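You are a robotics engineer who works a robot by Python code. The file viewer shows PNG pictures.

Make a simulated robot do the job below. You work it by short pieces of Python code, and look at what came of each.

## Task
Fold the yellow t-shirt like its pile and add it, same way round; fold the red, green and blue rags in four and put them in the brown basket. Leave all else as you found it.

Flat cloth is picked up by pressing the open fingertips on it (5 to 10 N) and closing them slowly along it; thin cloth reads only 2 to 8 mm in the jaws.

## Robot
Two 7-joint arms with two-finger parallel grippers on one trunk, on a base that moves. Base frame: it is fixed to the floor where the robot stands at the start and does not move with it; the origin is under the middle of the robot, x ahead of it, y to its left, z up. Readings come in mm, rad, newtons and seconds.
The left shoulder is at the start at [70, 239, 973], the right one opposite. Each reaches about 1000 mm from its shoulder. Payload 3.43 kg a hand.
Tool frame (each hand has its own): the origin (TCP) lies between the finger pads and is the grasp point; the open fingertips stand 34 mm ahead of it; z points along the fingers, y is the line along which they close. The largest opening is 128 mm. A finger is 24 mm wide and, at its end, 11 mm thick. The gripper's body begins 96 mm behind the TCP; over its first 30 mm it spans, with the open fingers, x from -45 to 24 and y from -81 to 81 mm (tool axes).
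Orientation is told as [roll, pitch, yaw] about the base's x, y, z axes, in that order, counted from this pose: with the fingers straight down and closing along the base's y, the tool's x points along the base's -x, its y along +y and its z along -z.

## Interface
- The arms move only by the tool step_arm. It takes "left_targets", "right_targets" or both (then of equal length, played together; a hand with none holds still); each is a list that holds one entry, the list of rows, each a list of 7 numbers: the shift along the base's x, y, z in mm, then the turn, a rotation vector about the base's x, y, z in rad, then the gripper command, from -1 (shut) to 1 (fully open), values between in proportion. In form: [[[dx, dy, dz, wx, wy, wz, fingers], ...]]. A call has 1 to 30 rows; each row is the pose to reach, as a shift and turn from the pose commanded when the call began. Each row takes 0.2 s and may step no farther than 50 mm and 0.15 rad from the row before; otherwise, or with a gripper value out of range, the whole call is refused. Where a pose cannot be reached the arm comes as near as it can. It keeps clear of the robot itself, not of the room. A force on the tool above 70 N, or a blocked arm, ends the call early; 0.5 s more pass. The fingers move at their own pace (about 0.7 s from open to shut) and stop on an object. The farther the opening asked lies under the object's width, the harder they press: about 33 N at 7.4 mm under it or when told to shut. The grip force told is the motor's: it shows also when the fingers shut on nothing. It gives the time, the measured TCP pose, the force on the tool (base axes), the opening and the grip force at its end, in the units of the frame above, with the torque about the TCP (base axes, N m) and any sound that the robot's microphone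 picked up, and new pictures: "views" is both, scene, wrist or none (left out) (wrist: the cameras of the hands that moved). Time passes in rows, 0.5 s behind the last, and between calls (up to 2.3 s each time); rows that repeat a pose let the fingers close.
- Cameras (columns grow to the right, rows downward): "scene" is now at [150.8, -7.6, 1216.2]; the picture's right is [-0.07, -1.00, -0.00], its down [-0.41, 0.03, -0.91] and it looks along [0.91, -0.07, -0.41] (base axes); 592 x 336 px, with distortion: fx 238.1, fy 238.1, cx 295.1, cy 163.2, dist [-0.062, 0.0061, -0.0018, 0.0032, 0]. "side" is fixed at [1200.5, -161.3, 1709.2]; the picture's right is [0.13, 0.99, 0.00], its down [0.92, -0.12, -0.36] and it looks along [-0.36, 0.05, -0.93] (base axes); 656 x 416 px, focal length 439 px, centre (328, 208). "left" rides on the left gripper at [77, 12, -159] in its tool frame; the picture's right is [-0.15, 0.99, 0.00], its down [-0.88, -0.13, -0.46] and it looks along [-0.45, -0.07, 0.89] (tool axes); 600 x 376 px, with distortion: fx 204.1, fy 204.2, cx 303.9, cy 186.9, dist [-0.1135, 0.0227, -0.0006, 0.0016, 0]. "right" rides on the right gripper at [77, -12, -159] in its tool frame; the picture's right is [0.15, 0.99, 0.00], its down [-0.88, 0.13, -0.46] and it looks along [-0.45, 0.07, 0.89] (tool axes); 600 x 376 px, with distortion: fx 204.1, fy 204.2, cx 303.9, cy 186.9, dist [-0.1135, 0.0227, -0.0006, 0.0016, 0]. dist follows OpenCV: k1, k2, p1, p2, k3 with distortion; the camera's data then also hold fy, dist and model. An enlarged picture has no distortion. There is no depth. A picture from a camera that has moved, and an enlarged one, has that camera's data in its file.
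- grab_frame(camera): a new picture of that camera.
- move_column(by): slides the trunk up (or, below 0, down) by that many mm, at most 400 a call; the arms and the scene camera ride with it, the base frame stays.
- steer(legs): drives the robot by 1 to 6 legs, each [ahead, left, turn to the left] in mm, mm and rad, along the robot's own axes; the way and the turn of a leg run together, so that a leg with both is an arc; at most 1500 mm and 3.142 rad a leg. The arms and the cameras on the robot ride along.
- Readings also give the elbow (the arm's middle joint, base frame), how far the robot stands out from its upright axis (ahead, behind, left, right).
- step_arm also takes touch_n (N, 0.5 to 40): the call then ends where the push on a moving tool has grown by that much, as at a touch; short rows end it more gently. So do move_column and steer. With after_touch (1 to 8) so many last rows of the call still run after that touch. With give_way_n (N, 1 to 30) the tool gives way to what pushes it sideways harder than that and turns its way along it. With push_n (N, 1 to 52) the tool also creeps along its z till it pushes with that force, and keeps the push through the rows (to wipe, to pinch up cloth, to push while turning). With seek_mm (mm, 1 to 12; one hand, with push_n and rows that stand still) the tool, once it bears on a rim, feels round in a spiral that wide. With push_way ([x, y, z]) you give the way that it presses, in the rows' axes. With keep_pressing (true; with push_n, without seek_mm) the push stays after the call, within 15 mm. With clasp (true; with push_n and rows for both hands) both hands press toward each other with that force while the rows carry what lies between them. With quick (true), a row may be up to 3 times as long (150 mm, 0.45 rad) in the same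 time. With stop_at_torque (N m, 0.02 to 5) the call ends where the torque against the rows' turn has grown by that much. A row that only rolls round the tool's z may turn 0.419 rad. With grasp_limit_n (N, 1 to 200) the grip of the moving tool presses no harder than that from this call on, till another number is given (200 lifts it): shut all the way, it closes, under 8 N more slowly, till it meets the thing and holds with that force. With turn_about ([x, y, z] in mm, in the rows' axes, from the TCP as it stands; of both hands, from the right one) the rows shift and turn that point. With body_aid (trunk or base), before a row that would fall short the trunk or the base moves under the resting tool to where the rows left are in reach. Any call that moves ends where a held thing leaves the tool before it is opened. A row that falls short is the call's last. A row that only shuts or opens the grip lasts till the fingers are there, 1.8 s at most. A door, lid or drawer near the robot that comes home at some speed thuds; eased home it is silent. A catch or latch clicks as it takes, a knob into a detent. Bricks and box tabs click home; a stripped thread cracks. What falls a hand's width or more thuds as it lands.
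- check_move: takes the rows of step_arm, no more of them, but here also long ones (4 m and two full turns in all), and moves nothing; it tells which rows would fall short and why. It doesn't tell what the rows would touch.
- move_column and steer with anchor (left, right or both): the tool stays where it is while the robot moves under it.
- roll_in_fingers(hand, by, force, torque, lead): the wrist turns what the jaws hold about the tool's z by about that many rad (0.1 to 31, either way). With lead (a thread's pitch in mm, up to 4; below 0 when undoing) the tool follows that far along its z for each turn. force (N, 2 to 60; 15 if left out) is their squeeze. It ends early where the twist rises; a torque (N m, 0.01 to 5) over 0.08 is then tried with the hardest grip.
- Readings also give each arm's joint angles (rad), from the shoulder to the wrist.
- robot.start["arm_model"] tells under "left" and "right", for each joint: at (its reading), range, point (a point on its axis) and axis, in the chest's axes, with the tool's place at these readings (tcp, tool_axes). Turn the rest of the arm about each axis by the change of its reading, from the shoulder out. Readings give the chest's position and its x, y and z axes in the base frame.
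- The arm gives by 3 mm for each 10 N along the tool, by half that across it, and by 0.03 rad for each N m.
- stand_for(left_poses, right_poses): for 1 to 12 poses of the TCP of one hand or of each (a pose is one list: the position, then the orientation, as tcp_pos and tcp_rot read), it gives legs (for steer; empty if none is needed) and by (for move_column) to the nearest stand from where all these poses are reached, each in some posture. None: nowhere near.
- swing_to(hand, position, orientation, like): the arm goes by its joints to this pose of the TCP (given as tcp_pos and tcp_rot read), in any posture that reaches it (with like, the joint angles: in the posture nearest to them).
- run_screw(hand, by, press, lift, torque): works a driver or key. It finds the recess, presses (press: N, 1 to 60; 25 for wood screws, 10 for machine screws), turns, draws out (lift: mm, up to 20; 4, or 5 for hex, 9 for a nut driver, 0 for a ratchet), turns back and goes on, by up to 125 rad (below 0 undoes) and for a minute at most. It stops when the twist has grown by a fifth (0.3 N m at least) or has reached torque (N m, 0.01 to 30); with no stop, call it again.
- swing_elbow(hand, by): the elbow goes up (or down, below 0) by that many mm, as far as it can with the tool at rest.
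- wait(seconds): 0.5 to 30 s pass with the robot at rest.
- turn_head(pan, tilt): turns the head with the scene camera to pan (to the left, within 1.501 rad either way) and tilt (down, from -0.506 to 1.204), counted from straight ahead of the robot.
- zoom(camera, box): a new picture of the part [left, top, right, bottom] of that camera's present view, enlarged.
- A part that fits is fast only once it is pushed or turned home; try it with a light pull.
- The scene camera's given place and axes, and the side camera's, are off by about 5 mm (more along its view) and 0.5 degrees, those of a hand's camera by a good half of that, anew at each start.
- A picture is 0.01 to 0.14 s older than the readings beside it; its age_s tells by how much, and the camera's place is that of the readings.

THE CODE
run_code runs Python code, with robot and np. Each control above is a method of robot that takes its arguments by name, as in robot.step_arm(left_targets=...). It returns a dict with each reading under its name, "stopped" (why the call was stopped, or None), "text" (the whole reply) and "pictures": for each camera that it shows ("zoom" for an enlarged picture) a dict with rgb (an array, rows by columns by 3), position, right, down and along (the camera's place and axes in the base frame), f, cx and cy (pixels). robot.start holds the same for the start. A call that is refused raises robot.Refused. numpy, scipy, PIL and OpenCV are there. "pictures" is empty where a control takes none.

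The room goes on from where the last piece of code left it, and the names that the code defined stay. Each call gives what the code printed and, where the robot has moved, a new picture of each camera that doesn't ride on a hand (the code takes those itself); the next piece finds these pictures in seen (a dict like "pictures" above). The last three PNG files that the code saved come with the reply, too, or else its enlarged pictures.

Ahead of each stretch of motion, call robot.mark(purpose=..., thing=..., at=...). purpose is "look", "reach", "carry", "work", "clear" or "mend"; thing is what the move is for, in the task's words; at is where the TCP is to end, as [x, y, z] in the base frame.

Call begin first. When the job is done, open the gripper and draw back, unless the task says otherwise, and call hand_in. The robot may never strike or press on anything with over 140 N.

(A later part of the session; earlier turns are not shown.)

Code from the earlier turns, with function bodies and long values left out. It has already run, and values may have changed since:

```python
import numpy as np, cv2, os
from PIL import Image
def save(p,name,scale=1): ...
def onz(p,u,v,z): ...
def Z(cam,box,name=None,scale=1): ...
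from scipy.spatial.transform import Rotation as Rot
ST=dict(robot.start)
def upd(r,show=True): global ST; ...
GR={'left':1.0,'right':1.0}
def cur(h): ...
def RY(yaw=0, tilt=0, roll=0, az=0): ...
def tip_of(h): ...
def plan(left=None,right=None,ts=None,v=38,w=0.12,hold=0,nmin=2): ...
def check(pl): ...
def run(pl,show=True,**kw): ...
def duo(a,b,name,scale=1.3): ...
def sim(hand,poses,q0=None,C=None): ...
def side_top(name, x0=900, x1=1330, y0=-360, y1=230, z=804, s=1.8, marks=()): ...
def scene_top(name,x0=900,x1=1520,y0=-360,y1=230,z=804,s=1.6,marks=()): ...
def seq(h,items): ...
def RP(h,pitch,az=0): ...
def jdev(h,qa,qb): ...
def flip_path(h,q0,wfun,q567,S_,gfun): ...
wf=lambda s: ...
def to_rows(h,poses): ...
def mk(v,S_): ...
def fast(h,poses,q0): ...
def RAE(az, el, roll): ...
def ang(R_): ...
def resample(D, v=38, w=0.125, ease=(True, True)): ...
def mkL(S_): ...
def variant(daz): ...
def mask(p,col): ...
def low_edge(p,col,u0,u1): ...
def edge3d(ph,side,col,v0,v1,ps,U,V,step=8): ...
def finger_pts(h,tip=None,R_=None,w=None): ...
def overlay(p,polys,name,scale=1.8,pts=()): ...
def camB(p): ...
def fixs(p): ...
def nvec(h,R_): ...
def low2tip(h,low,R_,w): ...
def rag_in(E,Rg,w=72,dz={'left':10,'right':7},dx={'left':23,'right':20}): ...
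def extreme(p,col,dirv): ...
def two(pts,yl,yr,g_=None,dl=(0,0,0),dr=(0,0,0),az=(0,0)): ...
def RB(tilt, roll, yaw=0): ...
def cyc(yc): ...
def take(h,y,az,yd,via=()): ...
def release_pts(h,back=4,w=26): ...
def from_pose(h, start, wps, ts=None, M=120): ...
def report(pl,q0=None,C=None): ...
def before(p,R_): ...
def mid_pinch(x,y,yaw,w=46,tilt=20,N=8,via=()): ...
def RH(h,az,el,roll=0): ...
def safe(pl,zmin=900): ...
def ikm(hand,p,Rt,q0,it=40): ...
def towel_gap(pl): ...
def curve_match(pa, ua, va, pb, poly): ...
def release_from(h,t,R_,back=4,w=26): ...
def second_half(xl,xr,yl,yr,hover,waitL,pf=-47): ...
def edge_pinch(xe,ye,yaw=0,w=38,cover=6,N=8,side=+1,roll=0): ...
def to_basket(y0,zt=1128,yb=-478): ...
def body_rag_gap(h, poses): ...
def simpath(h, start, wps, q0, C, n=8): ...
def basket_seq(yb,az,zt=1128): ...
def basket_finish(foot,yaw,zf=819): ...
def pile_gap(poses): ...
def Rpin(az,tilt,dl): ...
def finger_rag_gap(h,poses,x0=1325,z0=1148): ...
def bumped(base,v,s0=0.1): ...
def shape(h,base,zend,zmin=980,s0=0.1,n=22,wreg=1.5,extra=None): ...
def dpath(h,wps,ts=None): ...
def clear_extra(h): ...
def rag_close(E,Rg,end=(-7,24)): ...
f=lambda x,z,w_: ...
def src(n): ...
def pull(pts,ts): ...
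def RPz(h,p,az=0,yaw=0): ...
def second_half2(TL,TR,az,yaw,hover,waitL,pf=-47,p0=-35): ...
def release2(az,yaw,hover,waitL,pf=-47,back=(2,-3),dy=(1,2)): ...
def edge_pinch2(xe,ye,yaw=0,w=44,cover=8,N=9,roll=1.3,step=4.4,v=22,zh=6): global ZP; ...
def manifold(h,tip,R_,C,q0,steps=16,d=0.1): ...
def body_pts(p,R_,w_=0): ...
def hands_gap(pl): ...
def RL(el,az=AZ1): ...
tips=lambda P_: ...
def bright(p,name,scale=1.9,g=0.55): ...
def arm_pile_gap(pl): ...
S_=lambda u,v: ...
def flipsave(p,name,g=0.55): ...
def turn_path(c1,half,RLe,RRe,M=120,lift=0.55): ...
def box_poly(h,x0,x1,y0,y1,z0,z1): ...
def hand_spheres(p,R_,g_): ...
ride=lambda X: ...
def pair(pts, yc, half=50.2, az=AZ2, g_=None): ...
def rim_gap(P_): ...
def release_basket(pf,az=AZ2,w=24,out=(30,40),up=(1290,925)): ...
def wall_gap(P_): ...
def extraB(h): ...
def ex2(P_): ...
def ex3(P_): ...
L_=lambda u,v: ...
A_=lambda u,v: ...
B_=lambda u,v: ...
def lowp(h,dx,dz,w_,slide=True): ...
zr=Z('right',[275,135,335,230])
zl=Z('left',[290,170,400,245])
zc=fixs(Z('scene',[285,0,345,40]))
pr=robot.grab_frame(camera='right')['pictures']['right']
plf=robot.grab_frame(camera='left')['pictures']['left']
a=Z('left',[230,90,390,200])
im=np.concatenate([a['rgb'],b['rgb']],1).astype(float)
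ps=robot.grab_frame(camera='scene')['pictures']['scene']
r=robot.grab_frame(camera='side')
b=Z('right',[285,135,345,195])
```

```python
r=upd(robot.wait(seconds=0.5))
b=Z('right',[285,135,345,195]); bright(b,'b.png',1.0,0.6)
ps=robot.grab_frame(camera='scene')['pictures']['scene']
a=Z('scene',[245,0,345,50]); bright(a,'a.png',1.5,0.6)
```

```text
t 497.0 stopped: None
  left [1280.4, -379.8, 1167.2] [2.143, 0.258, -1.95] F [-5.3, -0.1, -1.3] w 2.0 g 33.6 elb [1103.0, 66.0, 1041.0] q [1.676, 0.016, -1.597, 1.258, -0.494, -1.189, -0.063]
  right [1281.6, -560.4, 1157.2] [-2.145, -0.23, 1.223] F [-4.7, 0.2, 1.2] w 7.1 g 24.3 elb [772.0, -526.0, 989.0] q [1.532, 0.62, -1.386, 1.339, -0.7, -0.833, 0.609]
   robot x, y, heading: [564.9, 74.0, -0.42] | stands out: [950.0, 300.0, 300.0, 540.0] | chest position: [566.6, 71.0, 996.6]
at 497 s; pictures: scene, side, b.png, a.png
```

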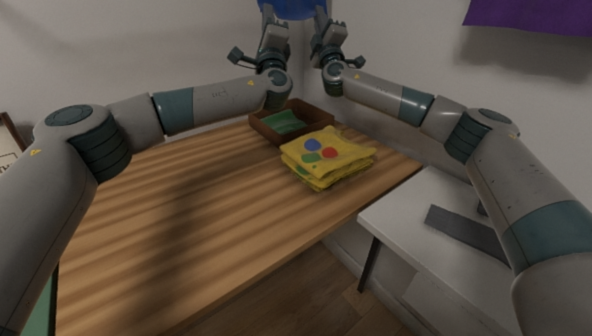

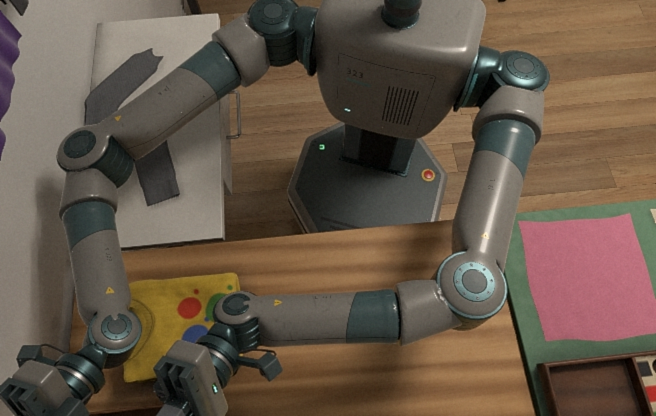

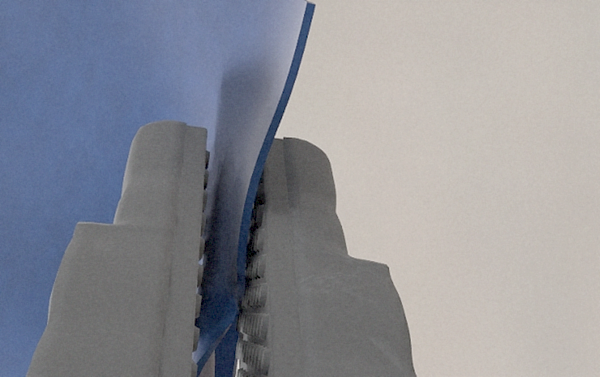

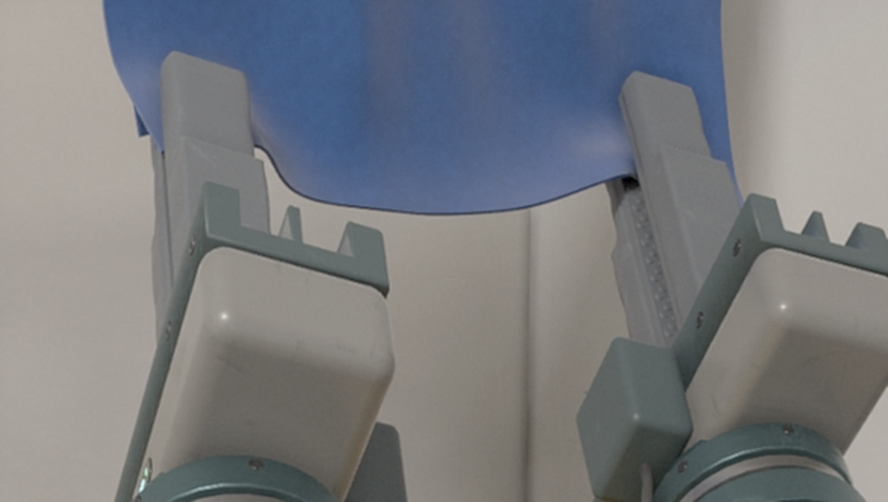

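```python
print(GR)
tl,tr=tip_of('left'),tip_of('right'); print(tl,tr,np.linalg.norm(tl-tr))
def wpB(pts,half=90.5):
    W={'left':[],'right':[]}
    for x,y,z,p_,aL,aR,dz in pts:
        W['left'].append((np.array([x,y+half,z+dz/2]),RP('left',p_,aL),None)); W['right'].append((np.array([x,y-half,z-dz/2]),RP('right',p_,aR),None))
    return W
P1=[(1268,-452,1188,32,-26,-24,7),(1195,-370,1196,24,-26,-24,4),(1140,-280,1196,12,-26,-22,2),(1150,-200,1185,0,-24,-20,0),(1260,-150,1145,-16,-23,-20,0),(1400,-145,1100,-26,-22,-20,0)]
W1=wpB(P1)
pl1=plan(**W1,ts=[0.1,0.27,0.45,0.6,0.8,1],v=26)
report(pl1); print('towel',towel_gap(pl1),'hands',hands_gap(pl1),'pile',arm_pile_gap(pl1),'wall',wall_gap(pl1['right']))
c=check(pl1)
for h in pl1:
    print(h); 
    for a,P_ in list(zip(sim(h,pl1[h]),pl1[h]))[::3]: print(P_[0].round(),a[0].round(2),round(a[1]),a[3].round())
```

```text
{'left': -1.0, 'right': -1.0}
[1305.21462142 -394.74498825 1185.00117665] [1307.00306425 -574.0878007  1175.18133585] 179.62035569557028
left 27 err 0 elbow z 1040 1186 y 67 371 end [1128.  365. 1105.] [ 1.88  0.72 -1.43  1.76  0.86 -1.28 -0.29]
right 27 err 0 elbow z 988 1146 y -561 -333 end [ 905. -334. 1128.] [ 1.87  0.06 -1.47  1.15  0.78 -1.26 -0.58]
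towel 7 hands (67, (6, 18, 16)) pile 79 wall 66
27 rows; every row is in reach
left
[1274. -375. 1169.] [ 1.67  0.02 -1.59  1.28 -0.48 -1.2  -0.08] 0 [1105.   67. 1040.]
[1224. -329. 1178.] [ 1.7   0.11 -1.54  1.59 -0.34 -1.39 -0.21] 0 [1120.  103. 1052.]
[1174. -274. 1185.] [ 1.72  0.18 -1.47  1.87 -0.21 -1.59 -0.29] 0 [1129.  132. 1063.]
[1127. -216. 1189.] [ 1.74  0.22 -1.36  2.1  -0.05 -1.81 -0.34] 0 [1132.  150. 1074.]
[1111. -145. 1191.] [ 1.82  0.32 -1.27  2.27  0.23 -1.97 -0.25] 0 [1134.  193. 1107.]
[1135.  -78. 1179.] [ 2.07  0.53 -1.43  2.33  0.66 -1.83  0.07] 0 [1109.  297. 1186.]
[1201.  -51. 1161.] [ 2.01  0.67 -1.41  2.23  0.73 -1.65 -0.02] 0 [1116.  351. 1152.]
[1273.  -44. 1141.] [ 1.95  0.72 -1.41  2.05  0.79 -1.48 -0.12] 0 [1120.  370. 1127.]
[1345.  -42. 1121.] [ 1.89  0.73 -1.42  1.84  0.83 -1.33 -0.24] 0 [1126.  369. 1110.]
right
[1275. -556. 1159.] [ 1.53  0.63 -1.39  1.36 -0.67 -0.84  0.59] 0 [ 770. -530.  988.]
[1223. -511. 1172.] [ 1.59  0.73 -1.42  1.67 -0.43 -0.98  0.35] 0 [ 733. -552. 1008.]
[1174. -456. 1181.] [ 1.66  0.78 -1.43  1.93 -0.23 -1.17  0.17] 0 [ 713. -561. 1030.]
[1126. -398. 1185.] [ 1.76  0.79 -1.43  2.15  0.01 -1.35  0.02] 0 [ 704. -561. 1061.]
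[1110. -328. 1189.] [ 1.87  0.69 -1.41  2.23  0.28 -1.53 -0.07] 0 [ 734. -536. 1104.]
[1134. -261. 1180.] [ 1.94  0.51 -1.39  2.14  0.53 -1.62 -0.14] 0 [ 783. -488. 1142.]
[1201. -233. 1161.] [ 1.93  0.37 -1.42  1.9   0.63 -1.55 -0.23] 0 [ 826. -445. 1147.]
[1272. -226. 1141.] [ 1.91  0.25 -1.44  1.62  0.7  -1.44 -0.36] 0 [ 860. -406. 1141.]
[1345. -224. 1121.] [ 1.88  0.12 -1.46  1.3   0.75 -1.31 -0.51] 0 [ 893. -357. 1132.]
at 497 s; pictures: scene, side
```

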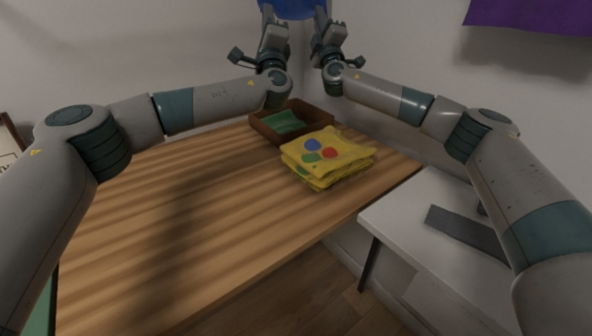

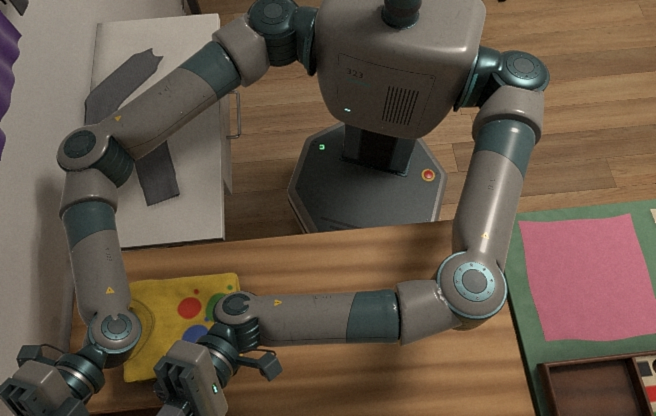

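```python
for P1 in ([(1275,-445,1186,34,-26,-24,7),(1210,-355,1190,31,-26,-24,4),(1150,-265,1190,21,-25,-22,2),(1150,-190,1180,6,-22,-20,0),(1260,-150,1140,-14,-22,-20,0),(1400,-145,1100,-26,-22,-20,0)],
           [(1275,-440,1184,35,-26,-24,7),(1210,-345,1184,32,-26,-24,4),(1145,-255,1182,22,-23,-21,2),(1150,-185,1172,6,-20,-19,0),(1260,-150,1138,-14,-21,-20,0),(1400,-145,1100,-26,-22,-20,0)]):
    W1=wpB(P1)
    pl1=plan(**W1,ts=[0.1,0.27,0.45,0.6,0.8,1],v=26)
    report(pl1); print('towel',towel_gap(pl1),'hands',hands_gap(pl1),'pile',arm_pile_gap(pl1),'wall',wall_gap(pl1['right']))
    c=check(pl1)
    print('q6 left',min(a[0][5] for a in sim('left',pl1['left'])), 'q4',max(a[0][3] for a in sim('left',pl1['left'])))
    print([ (int(t[0]),int(t[1]),int(t[2])) for t in [(a[0]+34*a[1][:,2]+b[0]+34*b[1][:,2])/2 for a,b in zip(pl1['left'],pl1['right'])]])
```

```text
left 26 err 0 elbow z 1039 1194 y 69 374 end [1123.  368. 1119.] [ 1.93  0.72 -1.5   1.76  0.88 -1.25 -0.26]
right 26 err 0 elbow z 987 1117 y -550 -333 end [ 910. -334. 1114.] [ 1.83  0.05 -1.39  1.15  0.72 -1.29 -0.62]
towel 37 hands (68, (6, 18, 16)) pile 77 wall 67
26 rows; every row is in reach
q6 left -1.969822876447318 q4 2.3899130390203847
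[(1300, -477, 1181), (1288, -462, 1183), (1273, -442, 1186), (1258, -422, 1187), (1242, -401, 1188), (1228, -380, 1189), (1213, -359, 1189), (1198, -339, 1190), (1181, -320, 1190), (1165, -300, 1190), (1152, -278, 1190), (1150, -253, 1189), (1150, -227, 1187), (1150, -201, 1182), (1156, -179, 1175), (1177, -168, 1166), (1201, -160, 1158), (1225, -154, 1150), (1249, -150, 1143), (1274, -149, 1135), (1299, -147, 1127), (1323, -146, 1120), (1348, -145, 1113), (1372, -145, 1107), (1391, -145, 1102), (1400, -144, 1100)]
left 27 err 0 elbow z 834 1058 y -13 186 end [1068.   28.  890.] [ 1.24 -0.19  0.17  1.76 -0.2  -1.81 -1.59]
right 27 err 0 elbow z 986 1113 y -547 -333 end [ 911. -334. 1111.] [ 1.83  0.05 -1.38  1.15  0.71 -1.3  -0.63]
towel 42 hands (68, (6, 18, 16)) pile 76 wall 68
27 rows; every row is in reach
q6 left -1.986259924174516 q4 2.396574772443454
[(1301, -477, 1181), (1290, -462, 1182), (1276, -442, 1183), (1262, -421, 1184), (1248, -401, 1184), (1234, -380, 1184), (1220, -360, 1184), (1206, -340, 1183), (1190, -321, 1183), (1173, -303, 1183), (1157, -285, 1182), (1146, -263, 1182), (1145, -238, 1180), (1146, -213, 1178), (1149, -189, 1173), (1162, -173, 1166), (1184, -164, 1159), (1207, -157, 1152), (1231, -153, 1146), (1255, -150, 1139), (1278, -148, 1132), (1302, -147, 1125), (1326, -146, 1119), (1350, -145, 1113), (1373, -145, 1106), (1391, -145, 1102), (1400, -144, 1100)]
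at 497 s; pictures: scene, side
```

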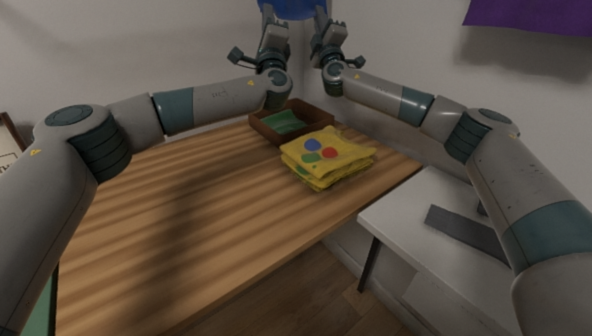

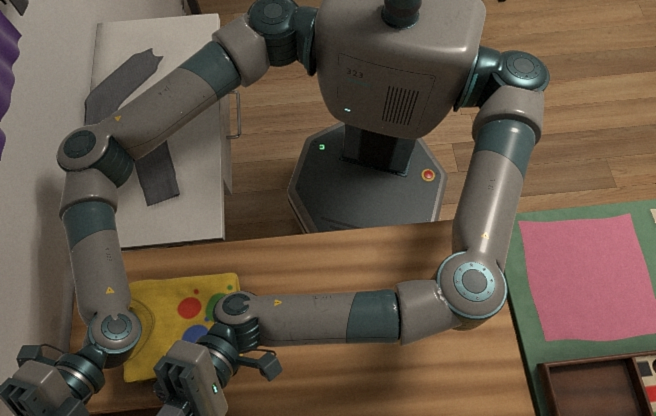

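```python
def wpC(pts,half=90.5):
    W={'left':[],'right':[]}
    for x,y,z,pL,pR,aL,aR,dz in pts:
        W['left'].append((np.array([x,y+half,z+dz/2]),RP('left',pL,aL),None)); W['right'].append((np.array([x,y-half,z-dz/2]),RP('right',pR,aR),None))
    return W
for P1,P2 in (([(1268,-448,1185,32,34,-26,-24,7),(1195,-368,1186,24,31,-27,-24,4),(1120,-295,1184,12,25,-29,-24,2)],[(1175,-225,1170,-3,8,-27,-22,0),(1275,-165,1138,-17,-13,-24,-20,0),(1400,-145,1100,-26,-26,-22,-20,0)]),
              ([(1268,-448,1185,32,34,-26,-24,7),(1195,-368,1184,22,30,-27,-24,4),(1125,-290,1178,8,22,-28,-24,2)],[(1185,-225,1165,-6,6,-27,-22,0),(1280,-165,1135,-18,-14,-24,-20,0),(1400,-145,1100,-26,-26,-22,-20,0)])):
    pl1=plan(**wpC(P1+P2),ts=[0.1,0.28,0.48,0.64,0.81,1],v=26)
    report(pl1); print('towel',towel_gap(pl1),'hands',hands_gap(pl1),'pile',arm_pile_gap(pl1),'wall',wall_gap(pl1['right']))
    c=check(pl1)
    print('q6 left',min(a[0][5] for a in sim('left',pl1['left'])), 'q4',max(a[0][3] for a in sim('left',pl1['left'])))
    print([a[3].round().astype(int).tolist() for a in sim('right',pl1['right'])][::2])
```

```text
left 26 err 0 elbow z 1040 1120 y 68 351 end [1141.  348. 1059.] [ 1.71  0.69 -1.18  1.76  0.78 -1.4  -0.4 ]
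right 26 err 0 elbow z 987 1115 y -563 -333 end [ 909. -334. 1116.] [ 1.84  0.05 -1.4   1.15  0.73 -1.29 -0.62]
towel 27 hands (69, (2, 18, 16)) pile 77 wall 66
26 rows; every row is in reach
q6 left -1.9470812597042948 q4 2.2769337967649887
[[771, -529, 987], [750, -542, 992], [733, -552, 997], [724, -557, 1002], [714, -562, 1010], [710, -563, 1022], [742, -543, 1050], [778, -515, 1073], [809, -484, 1094], [837, -452, 1108], [862, -419, 1114], [886, -381, 1116], [906, -342, 1116]]
left 26 err 0 elbow z 1040 1127 y 67 353 end [1140.  350. 1064.] [ 1.73  0.69 -1.21  1.76  0.79 -1.39 -0.39]
right 26 err 0 elbow z 987 1117 y -562 -333 end [ 909. -334. 1117.] [ 1.84  0.05 -1.41  1.15  0.74 -1.28 -0.61]
towel 28 hands (69, (2, 18, 16)) pile 77 wall 66
26 rows; every row is in reach
q6 left -1.9636433610053992 q4 2.259168239685052
[[771, -529, 987], [750, -542, 992], [733, -552, 997], [723, -557, 1003], [714, -561, 1014], [713, -561, 1026], [743, -542, 1053], [777, -516, 1075], [808, -485, 1095], [837, -452, 1109], [862, -418, 1116], [885, -381, 1117], [905, -342, 1117]]
at 497 s; pictures: scene, side
```

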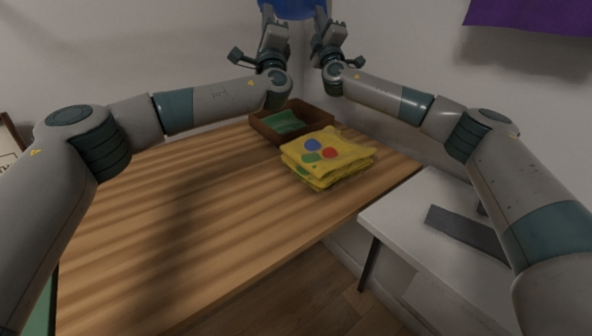

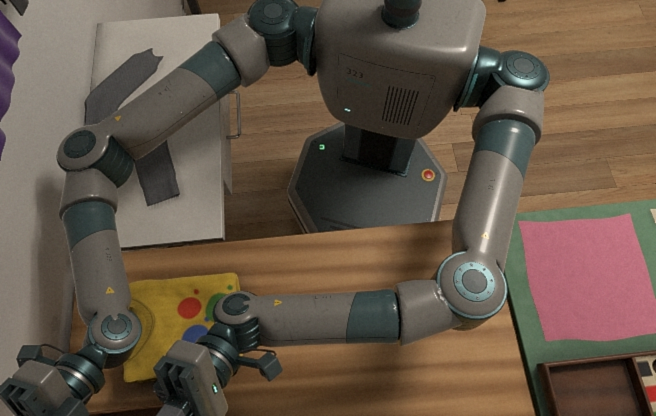

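```python
P1=[(1268,-448,1187,32,34,-26,-24,7),(1195,-366,1193,24,31,-27,-24,4),(1120,-290,1195,13,26,-29,-24,2)]
pl1=plan(**wpC(P1),ts=[0.22,0.6,1],v=24)
report(pl1); tg=towel_gap(pl1); hg=hands_gap(pl1); print('towel',tg,'hands',hg,'pile',arm_pile_gap(pl1),'wall',wall_gap(pl1['right']))
c=check(pl1)
if 'every row' in c['text'] and safe(pl1,950) and tg>12 and hg[0]>25:
    robot.mark(purpose='carry',thing='blue rag',at=[float(v) for v in pl1['right'][-1][0].round()])
    r=run(pl1)
    pr=robot.grab_frame(camera='right')['pictures']['right']; plf=robot.grab_frame(camera='left')['pictures']['left']
    duo(plf,pr,'a.png',1.3)
```

```text
left 14 err 0 elbow z 1040 1093 y 67 163 end [1131.  163. 1094.] [ 1.78  0.25 -1.31  2.25  0.11 -1.92 -0.31]
right 14 err 0 elbow z 987 1031 y -557 -528 end [ 724. -555. 1032.] [ 1.66  0.75 -1.39  2.27 -0.2  -1.52  0.06]
towel 32 hands (69, (2, 18, 16)) pile 77 wall 66
14 rows; every row is in reach
t 500.4 stopped: None
  left [1090.6, -182.6, 1189.2] [1.768, 0.113, -2.066] F [-5.4, 0.1, -1.6] w 2.0 g 33.1 elb [1131.0, 161.0, 1088.0] q [1.766, 0.241, -1.279, 2.257, 0.094, -1.93, -0.34]
  right [1091.6, -366.7, 1181.0] [-1.988, -0.185, 1.19] F [-3.7, -0.4, 0.3] w 7.1 g 23.7 elb [722.0, -554.0, 1038.0] q [1.676, 0.75, -1.4, 2.276, -0.195, -1.531, 0.073]
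   left joints allow a turn about the tool's z of: [4.189, -2.793] | right joints allow a turn about the tool's z of: [4.363, -4.014] | robot x, y, heading: [564.9, 74.0, -0.42] | stands out: [700.0, 300.0, 390.0, 580.0] | chest position: [565.7, 71.9, 996.6]
at 501 s; pictures: scene, side, a.png
```

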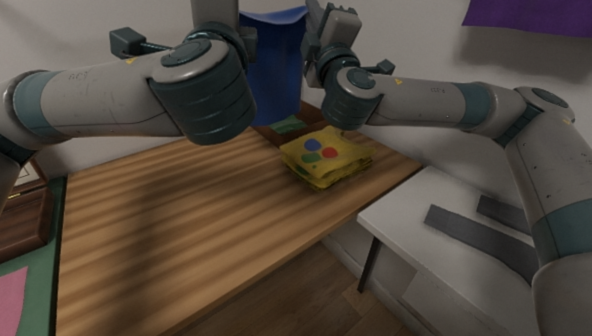

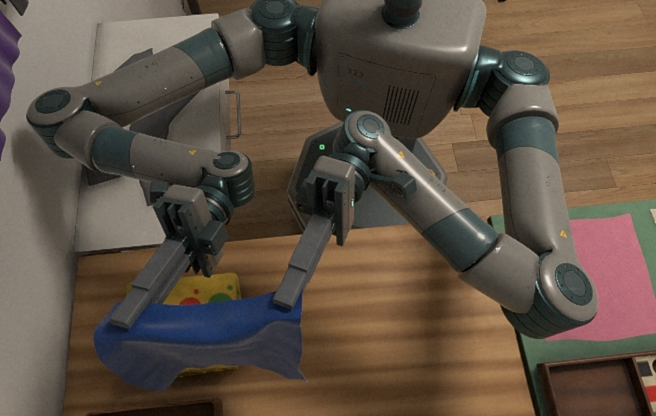

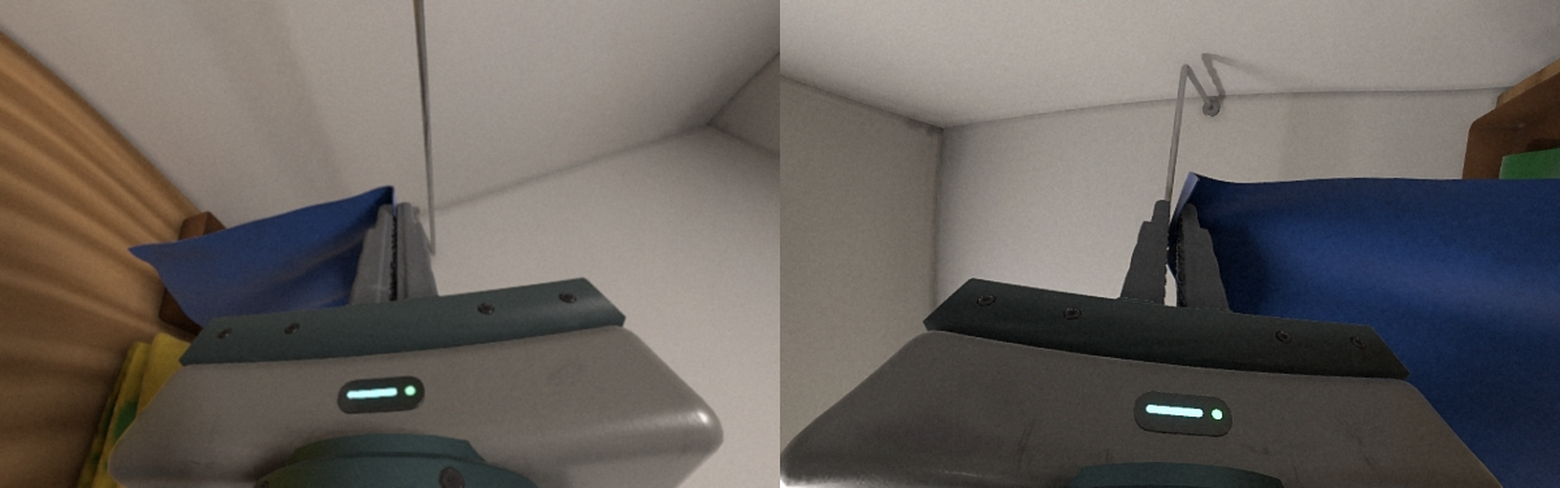

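```python
def rail_gap(pl):
    return round(min(np.hypot(a[0]-1340,a[2]-1304)-r_-6 for h in pl for Q in pl[h] for a,r_ in hand_spheres(*Q)))
def low_gap(pl):
    return round(min(a[2]-r_-801 for h in pl for Q in pl[h] for a,r_ in hand_spheres(*Q)[10:]))
P2=[(1180,-225,1178,-2,9,-27,-22,0),(1290,-168,1138,-17,-13,-24,-20,0),(1400,-148,1104,-25,-24,-22,-20,0),(1438,-148,1090,-28,-27,-21,-19,0)]
P3=[(1415,-148,1058,-31,-30,-21,-19,0),(1338,-148,985,-36,-35,-20,-18,0),(1250,-148,900,-42,-41,-19,-17,0),(1195,-148,846,-46,-45,-18,-16,0),(1156,-148,814.5,-47,-47,-18,-16,0)]
pl2=plan(**wpC(P2+P3),ts=[0.12,0.27,0.41,0.48,0.55,0.68,0.82,0.92,1],v=28)
report(pl2); print('towel',towel_gap(pl2),'hands',hands_gap(pl2),'pile',arm_pile_gap(pl2),pile_gap(pl2['right']),'rail',rail_gap(pl2),'low',low_gap(pl2))
c=check(pl2)
for h in pl2:
    print(h)
    for a,P_ in list(zip(sim(h,pl2[h]),pl2[h]))[::3]+[(sim(h,pl2[h])[-1],pl2[h][-1])]: print(P_[0].round(),a[0].round(2),round(a[1]),a[3].round())
```

```text
left 30 err 0 elbow z 937 1112 y 171 349 end [1147.  315.  943.] [ 1.4   0.61 -1.36  2.4   0.75 -1.82  0.31]
right 30 err 0 elbow z 996 1116 y -550 -301 end [ 837. -471.  997.] [ 1.57  0.42 -1.55  2.08  0.79 -1.63 -0.26]
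towel 40 hands (74, (13, 16, 16)) pile 78 87 rail 57 low 49
30 rows; every row is in reach
left
[1096. -175. 1189.] [ 1.78  0.27 -1.28  2.25  0.14 -1.92 -0.3 ] 0 [1132.  171. 1093.]
[1146. -122. 1180.] [ 1.84  0.44 -1.25  2.25  0.44 -1.84 -0.16] 0 [1137.  248. 1113.]
[1213.  -81. 1161.] [ 1.78  0.58 -1.18  2.17  0.59 -1.71 -0.21] 0 [1142.  306. 1087.]
[1287.  -57. 1140.] [ 1.73  0.66 -1.15  2.    0.68 -1.57 -0.29] 0 [1141.  338. 1066.]
[1364.  -45. 1119.] [ 1.69  0.67 -1.15  1.78  0.74 -1.43 -0.41] 0 [1142.  343. 1053.]
[1392.  -45. 1079.] [ 1.65  0.66 -1.15  1.68  0.8  -1.4  -0.44] 0 [1145.  336. 1040.]
[1334.  -46. 1023.] [ 1.59  0.69 -1.17  1.89  0.8  -1.51 -0.27] 0 [1145.  347. 1017.]
[1274.  -46.  968.] [ 1.53  0.69 -1.19  2.06  0.79 -1.62 -0.11] 0 [1145.  349.  994.]
[1216.  -47.  912.] [ 1.45  0.67 -1.22  2.22  0.78 -1.72  0.05] 0 [1146.  340.  967.]
[1157.  -47.  856.] [ 1.38  0.62 -1.27  2.34  0.75 -1.82  0.21] 0 [1145.  321.  937.]
[1134.  -47.  838.] [ 1.4   0.61 -1.36  2.4   0.75 -1.82  0.31] 0 [1147.  315.  943.]
right
[1097. -359. 1181.] [ 1.68  0.73 -1.4   2.26 -0.16 -1.53  0.06] 0 [ 729. -550. 1041.]
[1146. -305. 1174.] [ 1.77  0.58 -1.39  2.15  0.15 -1.56 -0.08] 0 [ 778. -513. 1079.]
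[1212. -264. 1157.] [ 1.83  0.42 -1.39  1.92  0.4  -1.51 -0.21] 0 [ 824. -466. 1104.]
[1286. -240. 1138.] [ 1.84  0.26 -1.41  1.61  0.58 -1.41 -0.37] 0 [ 864. -413. 1116.]
[1364. -227. 1119.] [ 1.84  0.09 -1.42  1.22  0.7  -1.28 -0.55] 0 [ 902. -346. 1117.]
[1391. -227. 1079.] [ 1.81  0.02 -1.43  1.05  0.78 -1.23 -0.68] 0 [ 917. -320. 1103.]
[1333. -228. 1023.] [ 1.76  0.15 -1.45  1.37  0.78 -1.36 -0.56] 0 [ 898. -374. 1081.]
[1274. -228.  968.] [ 1.71  0.25 -1.47  1.62  0.79 -1.46 -0.46] 0 [ 879. -413. 1058.]
[1216. -229.  912.] [ 1.65  0.33 -1.5   1.83  0.8  -1.54 -0.38] 0 [ 861. -442. 1033.]
[1157. -229.  856.] [ 1.59  0.4  -1.53  2.01  0.8  -1.6  -0.29] 0 [ 844. -464. 1006.]
[1134. -229.  838.] [ 1.57  0.42 -1.55  2.08  0.79 -1.63 -0.26] 0 [ 837. -471.  997.]
at 503 s; pictures: scene, side
```

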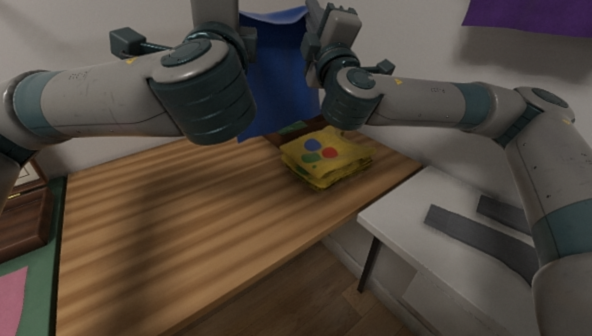

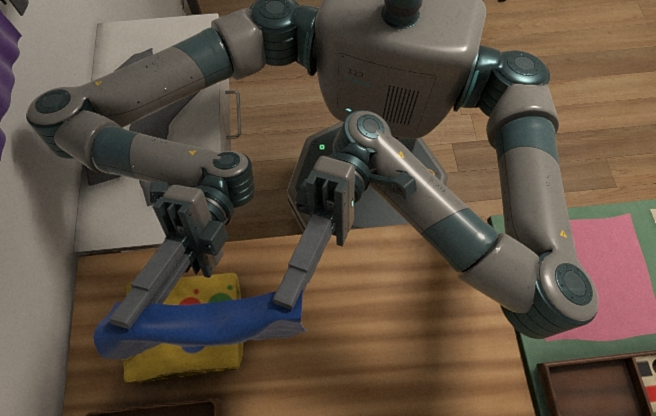

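```python
pS=robot.grab_frame(camera='side')['pictures']['side']; pC=robot.grab_frame(camera='scene')['pictures']['scene']
print('box near corner',onz(pS,537,365,860).round(),onz(pS,650,355,860).round())
print('scene box',onz(pC,48,240,810).round(),onz(pC,52,200,860).round())
WA=wpC(P2); baseL=dpath('left',WA['left'],[0.25,0.56,0.85,1]); baseR=dpath('right',WA['right'],[0.25,0.56,0.85,1])
bl=shape('left',baseL,1130,zmin=1050,s0=0.02,wreg=4)
WB=wpC(P3)
DL=bl+from_pose('left',WA['left'][-1][:2]+(0,),WB['left'],ts=[0.13,0.39,0.65,0.84,1])[1:]
DR=baseR+from_pose('right',WA['right'][-1][:2]+(0,),WB['right'],ts=[0.13,0.39,0.65,0.84,1])[1:]
pl2=resample({'left':DL,'right':DR},v=29)
report(pl2); print('towel',towel_gap(pl2),'hands',hands_gap(pl2),'pile',arm_pile_gap(pl2),pile_gap(pl2['right']),'rail',rail_gap(pl2),'low',low_gap(pl2))
c=check(pl2)
print([int(np.linalg.norm(a[0]+34*a[1][:,2]-b[0]-34*b[1][:,2])) for a,b in zip(pl2['left'],pl2['right'])])
print([round(a[2],2) for a in pl2['left']])
```

```text
box near corner [1229.  219.  860.] [1239.  430.  860.]
scene box [1240.  238.  810.] [1308.  208.  860.]
left cost 2.89 bump [ 0.08 -0.15 -0.35  0.01 -0.35  0.01  0.1   0.01  0.06]
left 32 err 0 elbow z 1024 1131 y 174 424 end [1149.  319. 1025.] [ 1.65  0.62 -1.65  2.4   0.81 -1.65  0.49]
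right 32 err 0 elbow z 996 1116 y -550 -307 end [ 837. -471.  996.] [ 1.57  0.42 -1.54  2.08  0.79 -1.63 -0.26]
towel 40 hands (74, (17, 16, 16)) pile 78 87 rail 18 low 49
32 rows; every row is in reach
[181, 181, 182, 182, 183, 183, 184, 184, 184, 184, 184, 184, 183, 183, 182, 181, 181, 181, 180, 180, 180, 180, 180, 180, 180, 180, 180, 180, 180, 181, 181, 181]
[np.float64(-1.0), np.float64(-1.0), np.float64(-1.0), np.float64(-1.0), np.float64(-1.0), np.float64(-1.0), np.float64(-1.0), np.float64(-1.0), np.float64(-1.0), np.float64(-1.0), np.float64(-1.0), np.float64(-1.0), np.float64(-1.0), np.float64(-1.0), np.float64(-1.0), np.float64(-1.0), np.float64(-1.0), np.float64(-1.0), np.float64(-1.0), np.float64(-1.0), np.float64(-1.0), np.float64(-1.0), np.float64(-1.0), np.float64(-1.0), np.float64(-1.0), np.float64(-1.0), np.float64(-1.0), np.float64(-1.0), np.float64(-1.0), np.float64(-1.0), np.float64(-1.0), np.float64(-1.0)]
at 505 s; pictures: scene, side
```

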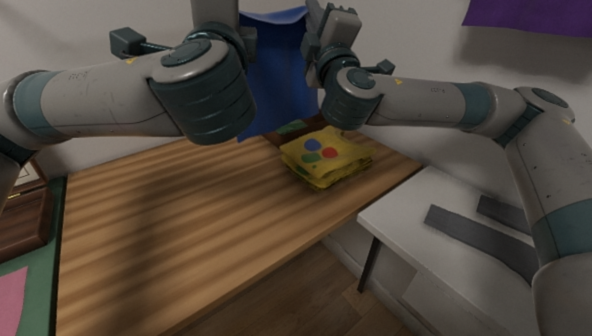

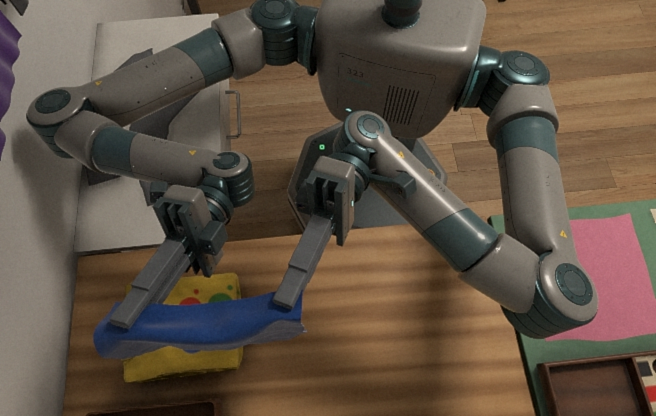

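```python
v_=np.array([0.08,-0.15,-0.35,0.01,-0.3,0.01,0.0,0.0,0.0])*0.62
bl=bumped(baseL,v_,0.02)
DL=bl+from_pose('left',WA['left'][-1][:2]+(0,),WB['left'],ts=[0.13,0.39,0.65,0.84,1])[1:]
pl2=resample({'left':DL,'right':DR},v=31)
report(pl2); tg=towel_gap(pl2); hg=hands_gap(pl2); rg_=rail_gap(pl2); print('towel',tg,'hands',hg,'pile',arm_pile_gap(pl2),pile_gap(pl2['right']),'rail',rg_,'low',low_gap(pl2))
c=check(pl2)
if 'every row' in c['text'] and safe(pl2,950) and tg>12 and hg[0]>25 and rg_>25 and len(pl2['left'])<=30:
    robot.mark(purpose='carry',thing='blue rag',at=[float(v) for v in pl2['right'][-1][0].round()])
    r=run(pl2)
    pr=robot.grab_frame(camera='right')['pictures']['right']; plf=robot.grab_frame(camera='left')['pictures']['left']
    duo(plf,pr,'a.png',1.3)
    scene_top('b.png',1050,1520,-360,80)
```

```text
left 27 err 0 elbow z 941 1090 y 174 377 end [1147.  315.  944.] [ 1.41  0.61 -1.36  2.4   0.75 -1.82  0.31]
right 27 err 0 elbow z 997 1116 y -549 -307 end [ 837. -471.  997.] [ 1.57  0.42 -1.55  2.08  0.79 -1.63 -0.26]
towel 40 hands (74, (13, 16, 16)) pile 78 87 rail 44 low 49
27 rows; every row is in reach
at 505 s; pictures: scene, side
```

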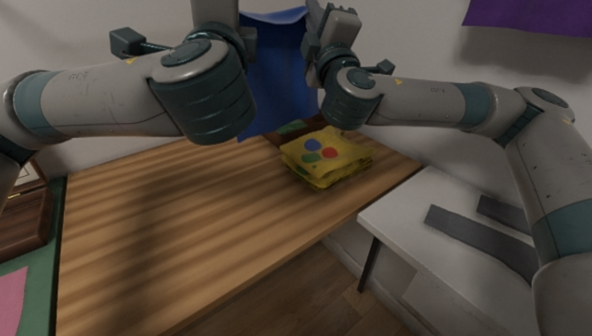

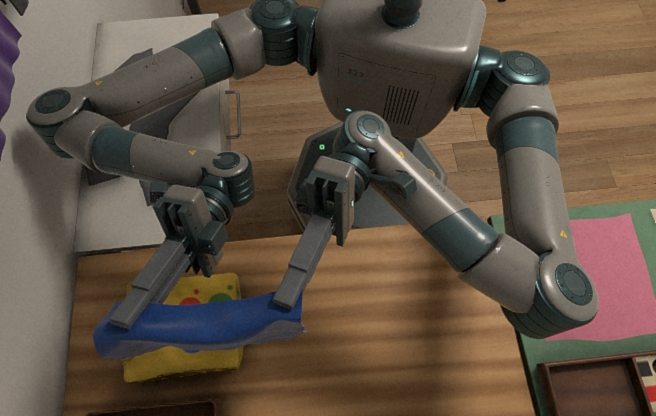

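```python
P2=[(1190,-225,1176,-1,9,-30,-22,0),(1300,-168,1134,-15,-13,-26,-20,0),(1410,-150,1102,-24,-24,-22,-20,0),(1446,-150,1090,-28,-27,-21,-19,0)]
P3=[(1424,-150,1058,-31,-30,-21,-19,0),(1348,-150,985,-36,-35,-20,-18,0),(1262,-150,900,-42,-41,-19,-17,0),(1207,-150,846,-46,-45,-18,-16,0),(1168,-150,814.5,-47,-47,-18,-16,0)]
WA=wpC(P2); WB=wpC(P3)
baseL=dpath('left',WA['left'],[0.25,0.56,0.85,1]); baseR=dpath('right',WA['right'],[0.25,0.56,0.85,1])
def ex(P_): return np.array([max(0,40-min(np.hypot(a[0]-1340,a[2]-1304)-r_-6 for a,r_ in hand_spheres(*Q)))/10 for Q in P_])
bl=shape('left',baseL,1110,zmin=1050,s0=0.02,wreg=4,extra=ex)
DL=bl+from_pose('left',WA['left'][-1][:2]+(0,),WB['left'],ts=[0.13,0.39,0.65,0.84,1])[1:]
DR=baseR+from_pose('right',WA['right'][-1][:2]+(0,),WB['right'],ts=[0.13,0.39,0.65,0.84,1])[1:]
pl2=resample({'left':DL,'right':DR},v=31)
report(pl2); tg=towel_gap(pl2); hg=hands_gap(pl2); rg_=rail_gap(pl2); print('towel',tg,'hands',hg,'pile',arm_pile_gap(pl2),pile_gap(pl2['right']),'rail',rg_,'low',low_gap(pl2))
c=check(pl2)
print([int(np.linalg.norm(a[0]+34*a[1][:,2]-b[0]-34*b[1][:,2])) for a,b in zip(pl2['left'],pl2['right'])])
print([int(a[3][2]) for a in sim('left',pl2['left'])]); print([round(a[0][5],2) for a in sim('left',pl2['left'])])
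```

```text
left cost 2.14 bump [ 0.07 -0.17 -0.28  0.05 -0.28  0.03  0.07  0.    0.01]
left 29 err 0 elbow z 995 1100 y 175 418 end [1149.  324.  996.] [ 1.56  0.64 -1.54  2.36  0.78 -1.68  0.4 ]
right 29 err 0 elbow z 997 1115 y -550 -299 end [ 840. -468.  997.] [ 1.57  0.41 -1.55  2.04  0.79 -1.61 -0.28]
towel 40 hands (74, (15, 16, 16)) pile 75 85 rail 40 low 49
29 rows; every row is in reach
[181, 181, 181, 181, 181, 182, 182, 182, 182, 182, 182, 181, 181, 181, 181, 181, 180, 180, 180, 180, 180, 180, 180, 180, 180, 180, 181, 181, 181]
[1089, 1080, 1068, 1057, 1051, 1050, 1054, 1061, 1069, 1077, 1085, 1091, 1096, 1100, 1100, 1095, 1087, 1080, 1074, 1068, 1061, 1053, 1045, 1037, 1028, 1018, 1008, 999, 995]
[np.float64(-1.9), np.float64(-1.78), np.float64(-1.62), np.float64(-1.45), np.float64(-1.31), np.float64(-1.21), np.float64(-1.14), np.float64(-1.09), np.float64(-1.07), np.float64(-1.06), np.float64(-1.06), np.float64(-1.08), np.float64(-1.11), np.float64(-1.15), np.float64(-1.19), np.float64(-1.23), np.float64(-1.26), np.float64(-1.3), np.float64(-1.34), np.float64(-1.38), np.float64(-1.42), np.float64(-1.45), np.float64(-1.49), np.float64(-1.52), np.float64(-1.56), np.float64(-1.59), np.float64(-1.63), np.float64(-1.66), np.float64(-1.68)]
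at 505 s; pictures: scene, side
```

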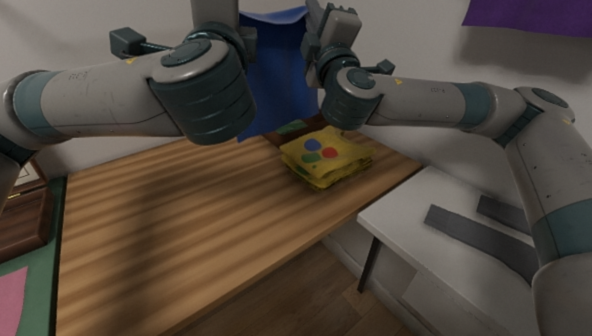

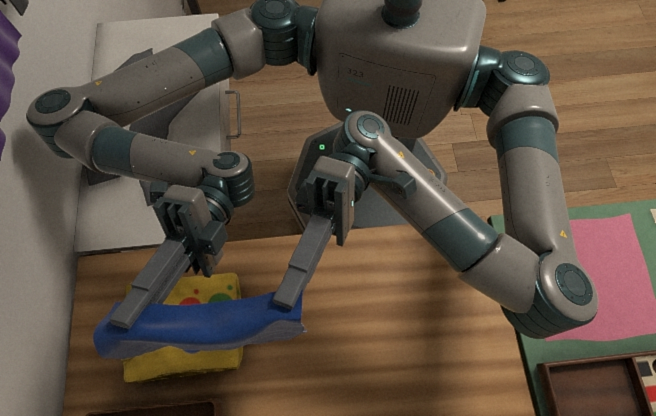

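```python
if 'every row' in c['text'] and safe(pl2,950) and tg>12 and hg[0]>25 and rg_>25 and len(pl2['left'])<=30:
    robot.mark(purpose='carry',thing='blue rag',at=[float(v) for v in pl2['right'][-1][0].round()])
    r=run(pl2)
    pr=robot.grab_frame(camera='right')['pictures']['right']; plf=robot.grab_frame(camera='left')['pictures']['left']
    duo(plf,pr,'a.png',1.3)
    scene_top('b.png',1050,1520,-360,80)
```

```text
t 512.0 stopped: None
  left [1146.7, -49.5, 838.0] [0.775, -0.236, -1.785] F [-2.4, -0.3, -1.1] w 2.0 g 33.0 elb [1150.0, 323.0, 984.0] q [1.529, 0.634, -1.497, 2.375, 0.775, -1.716, 0.387]
  right [1146.2, -230.2, 838.1] [-0.77, 0.209, 1.379] F [-0.6, 0.4, 0.2] w 2.0 g 7.5 elb [841.0, -467.0, 998.0] q [1.571, 0.41, -1.543, 2.051, 0.785, -1.625, -0.278]
   left joints allow a turn about the tool's z of: [4.189, -2.967] | right joints allow a turn about the tool's z of: [3.84, -3.491] | robot x, y, heading: [564.9, 74.0, -0.42] | stands out: [690.0, 300.0, 540.0, 440.0] | chest position: [566.4, 72.9, 996.7]
at 512 s; pictures: scene, side, a.png, b.png
```

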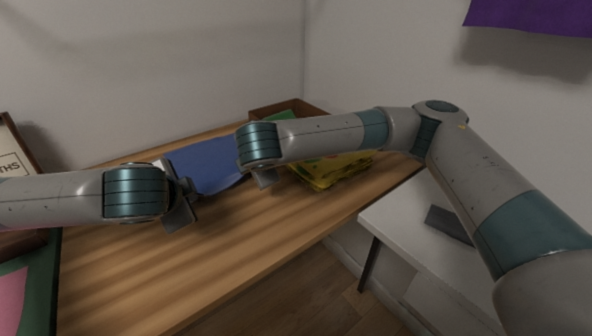

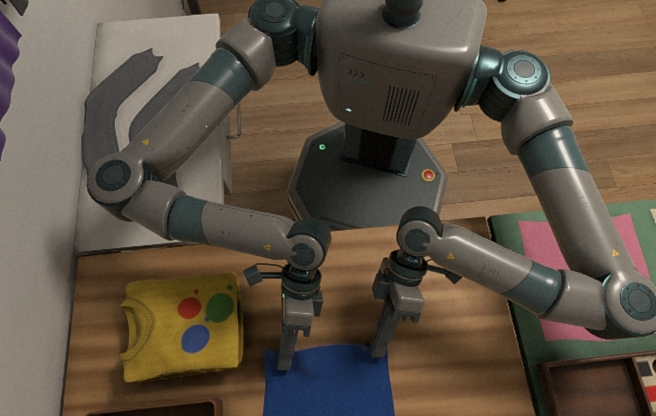

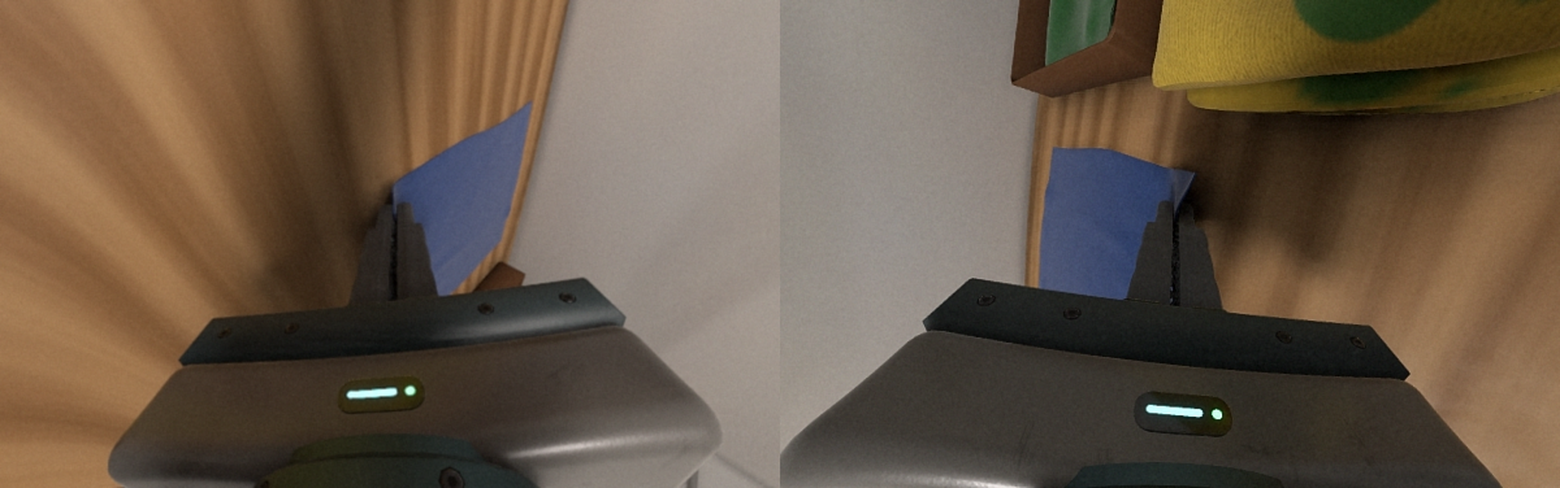

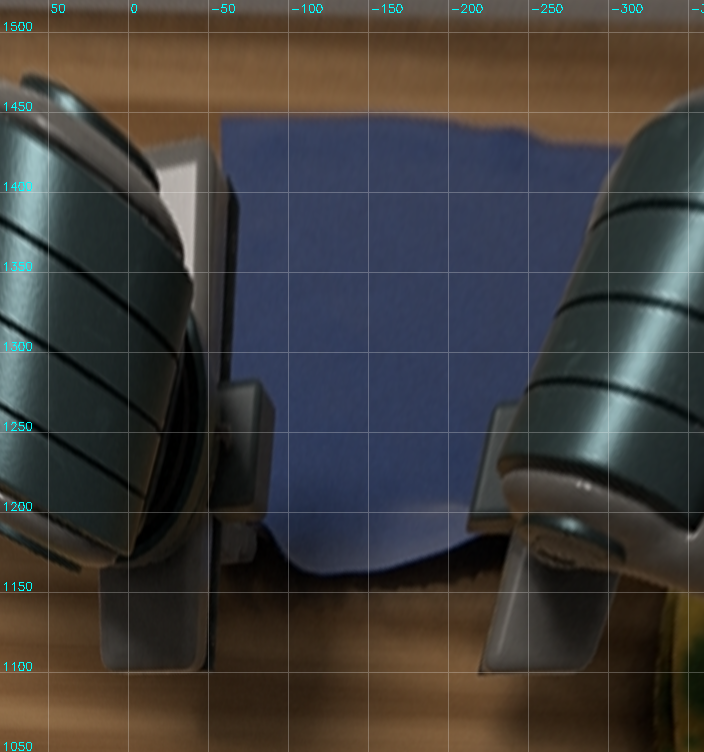

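```python
p=side_top('a.png',1080,1290,-330,10,z=806,s=2.6)
print(tip_of('left'),tip_of('right'))
rel={h:release_from(h,tip_of(h),cur(h)[1],back=1) for h in ('left','right')}
for azL,el in ((-3,-45),(-6,-48),(-3,-52)):
    hoverL=(np.array([1166,-156,835.]),RL(el,azL),44)
    waitR=(np.array([1205,-372,962.]),RY(-6,66,az=-6),100)
    DL=from_pose('left',rel['left'][-1],[(rel['left'][-1][0]+[-4,-4,30],RP('left',-49,-17),None),hoverL],ts=[0.2,1])
    DR=from_pose('right',rel['right'][-1],[(rel['right'][-1][0]+[-2,-4,45],RP('right',-48,-16),None),(np.array([1165,-290,935.]),Rot.from_rotvec(0.45*Rot.from_matrix(waitR[1]@RP('right',-48,-16).T).as_rotvec()).as_matrix()@RP('right',-48,-16),None),waitR],ts=[0.15,0.55,1])
    p2=resample({'left':DL,'right':DR},v=30,ease=(False,True))
    pl3={h:seq(h,rel[h])+p2[h] for h in rel}
    report(pl3); print('towel',towel_gap(pl3),'hands',hands_gap(pl3),'pile',arm_pile_gap(pl3),pile_gap(pl3['right']),'low',low_gap(pl3))
    c=check(pl3)
    print([round(float(a[0][5]),2) for a in sim('left',pl3['left'])])
```

```text
[1168.73936451  -60.10675003  814.38298779] [1168.46920462 -239.68331999  814.22220347]
left 22 err 0 elbow z 982 1107 y 147 326 end [1123.  147. 1107.] [ 1.85  0.2  -1.8   1.97  1.09 -1.72 -1.02]
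right 22 err 0 elbow z 908 1030 y -539 -464 end [ 735. -538.  908.] [ 1.26  0.68 -0.91  2.01  0.67 -1.28  0.81]
towel 50 hands (51, (17, 13, 13)) pile 75 67 low 50
22 rows; every row is in reach
[-1.7, -1.69, -1.7, -1.72, -1.77, -1.78, -1.79, -1.79, -1.78, -1.78, -1.78, -1.78, -1.77, -1.77, -1.77, -1.77, -1.76, -1.75, -1.75, -1.74, -1.73, -1.72]
left 22 err 0 elbow z 982 1106 y 162 326 end [1127.  162. 1106.] [ 1.85  0.24 -1.78  1.98  1.11 -1.67 -1.09]
right 22 err 0 elbow z 908 1030 y -539 -464 end [ 735. -538.  908.] [ 1.26  0.68 -0.91  2.01  0.67 -1.28  0.81]
towel 50 hands (54, (18, 13, 13)) pile 75 67 low 50
22 rows; every row is in reach
[-1.7, -1.69, -1.7, -1.72, -1.77, -1.78, -1.79, -1.78, -1.77, -1.76, -1.76, -1.75, -1.74, -1.74, -1.73, -1.72, -1.72, -1.71, -1.7, -1.69, -1.68, -1.67]
left 22 err 0 elbow z 982 1101 y 160 326 end [1128.  161. 1101.] [ 1.83  0.24 -1.74  1.92  1.18 -1.69 -1.11]
right 22 err 0 elbow z 908 1030 y -539 -464 end [ 735. -538.  908.] [ 1.26  0.68 -0.91  2.01  0.67 -1.28  0.81]
towel 50 hands (50, (18, 13, 13)) pile 75 67 low 50
22 rows; every row is in reach
[-1.7, -1.69, -1.7, -1.72, -1.77, -1.78, -1.79, -1.78, -1.77, -1.75, -1.74, -1.74, -1.73, -1.72, -1.72, -1.72, -1.71, -1.71, -1.7, -1.7, -1.69, -1.69]
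at 512 s; pictures: scene, side, a.png
```

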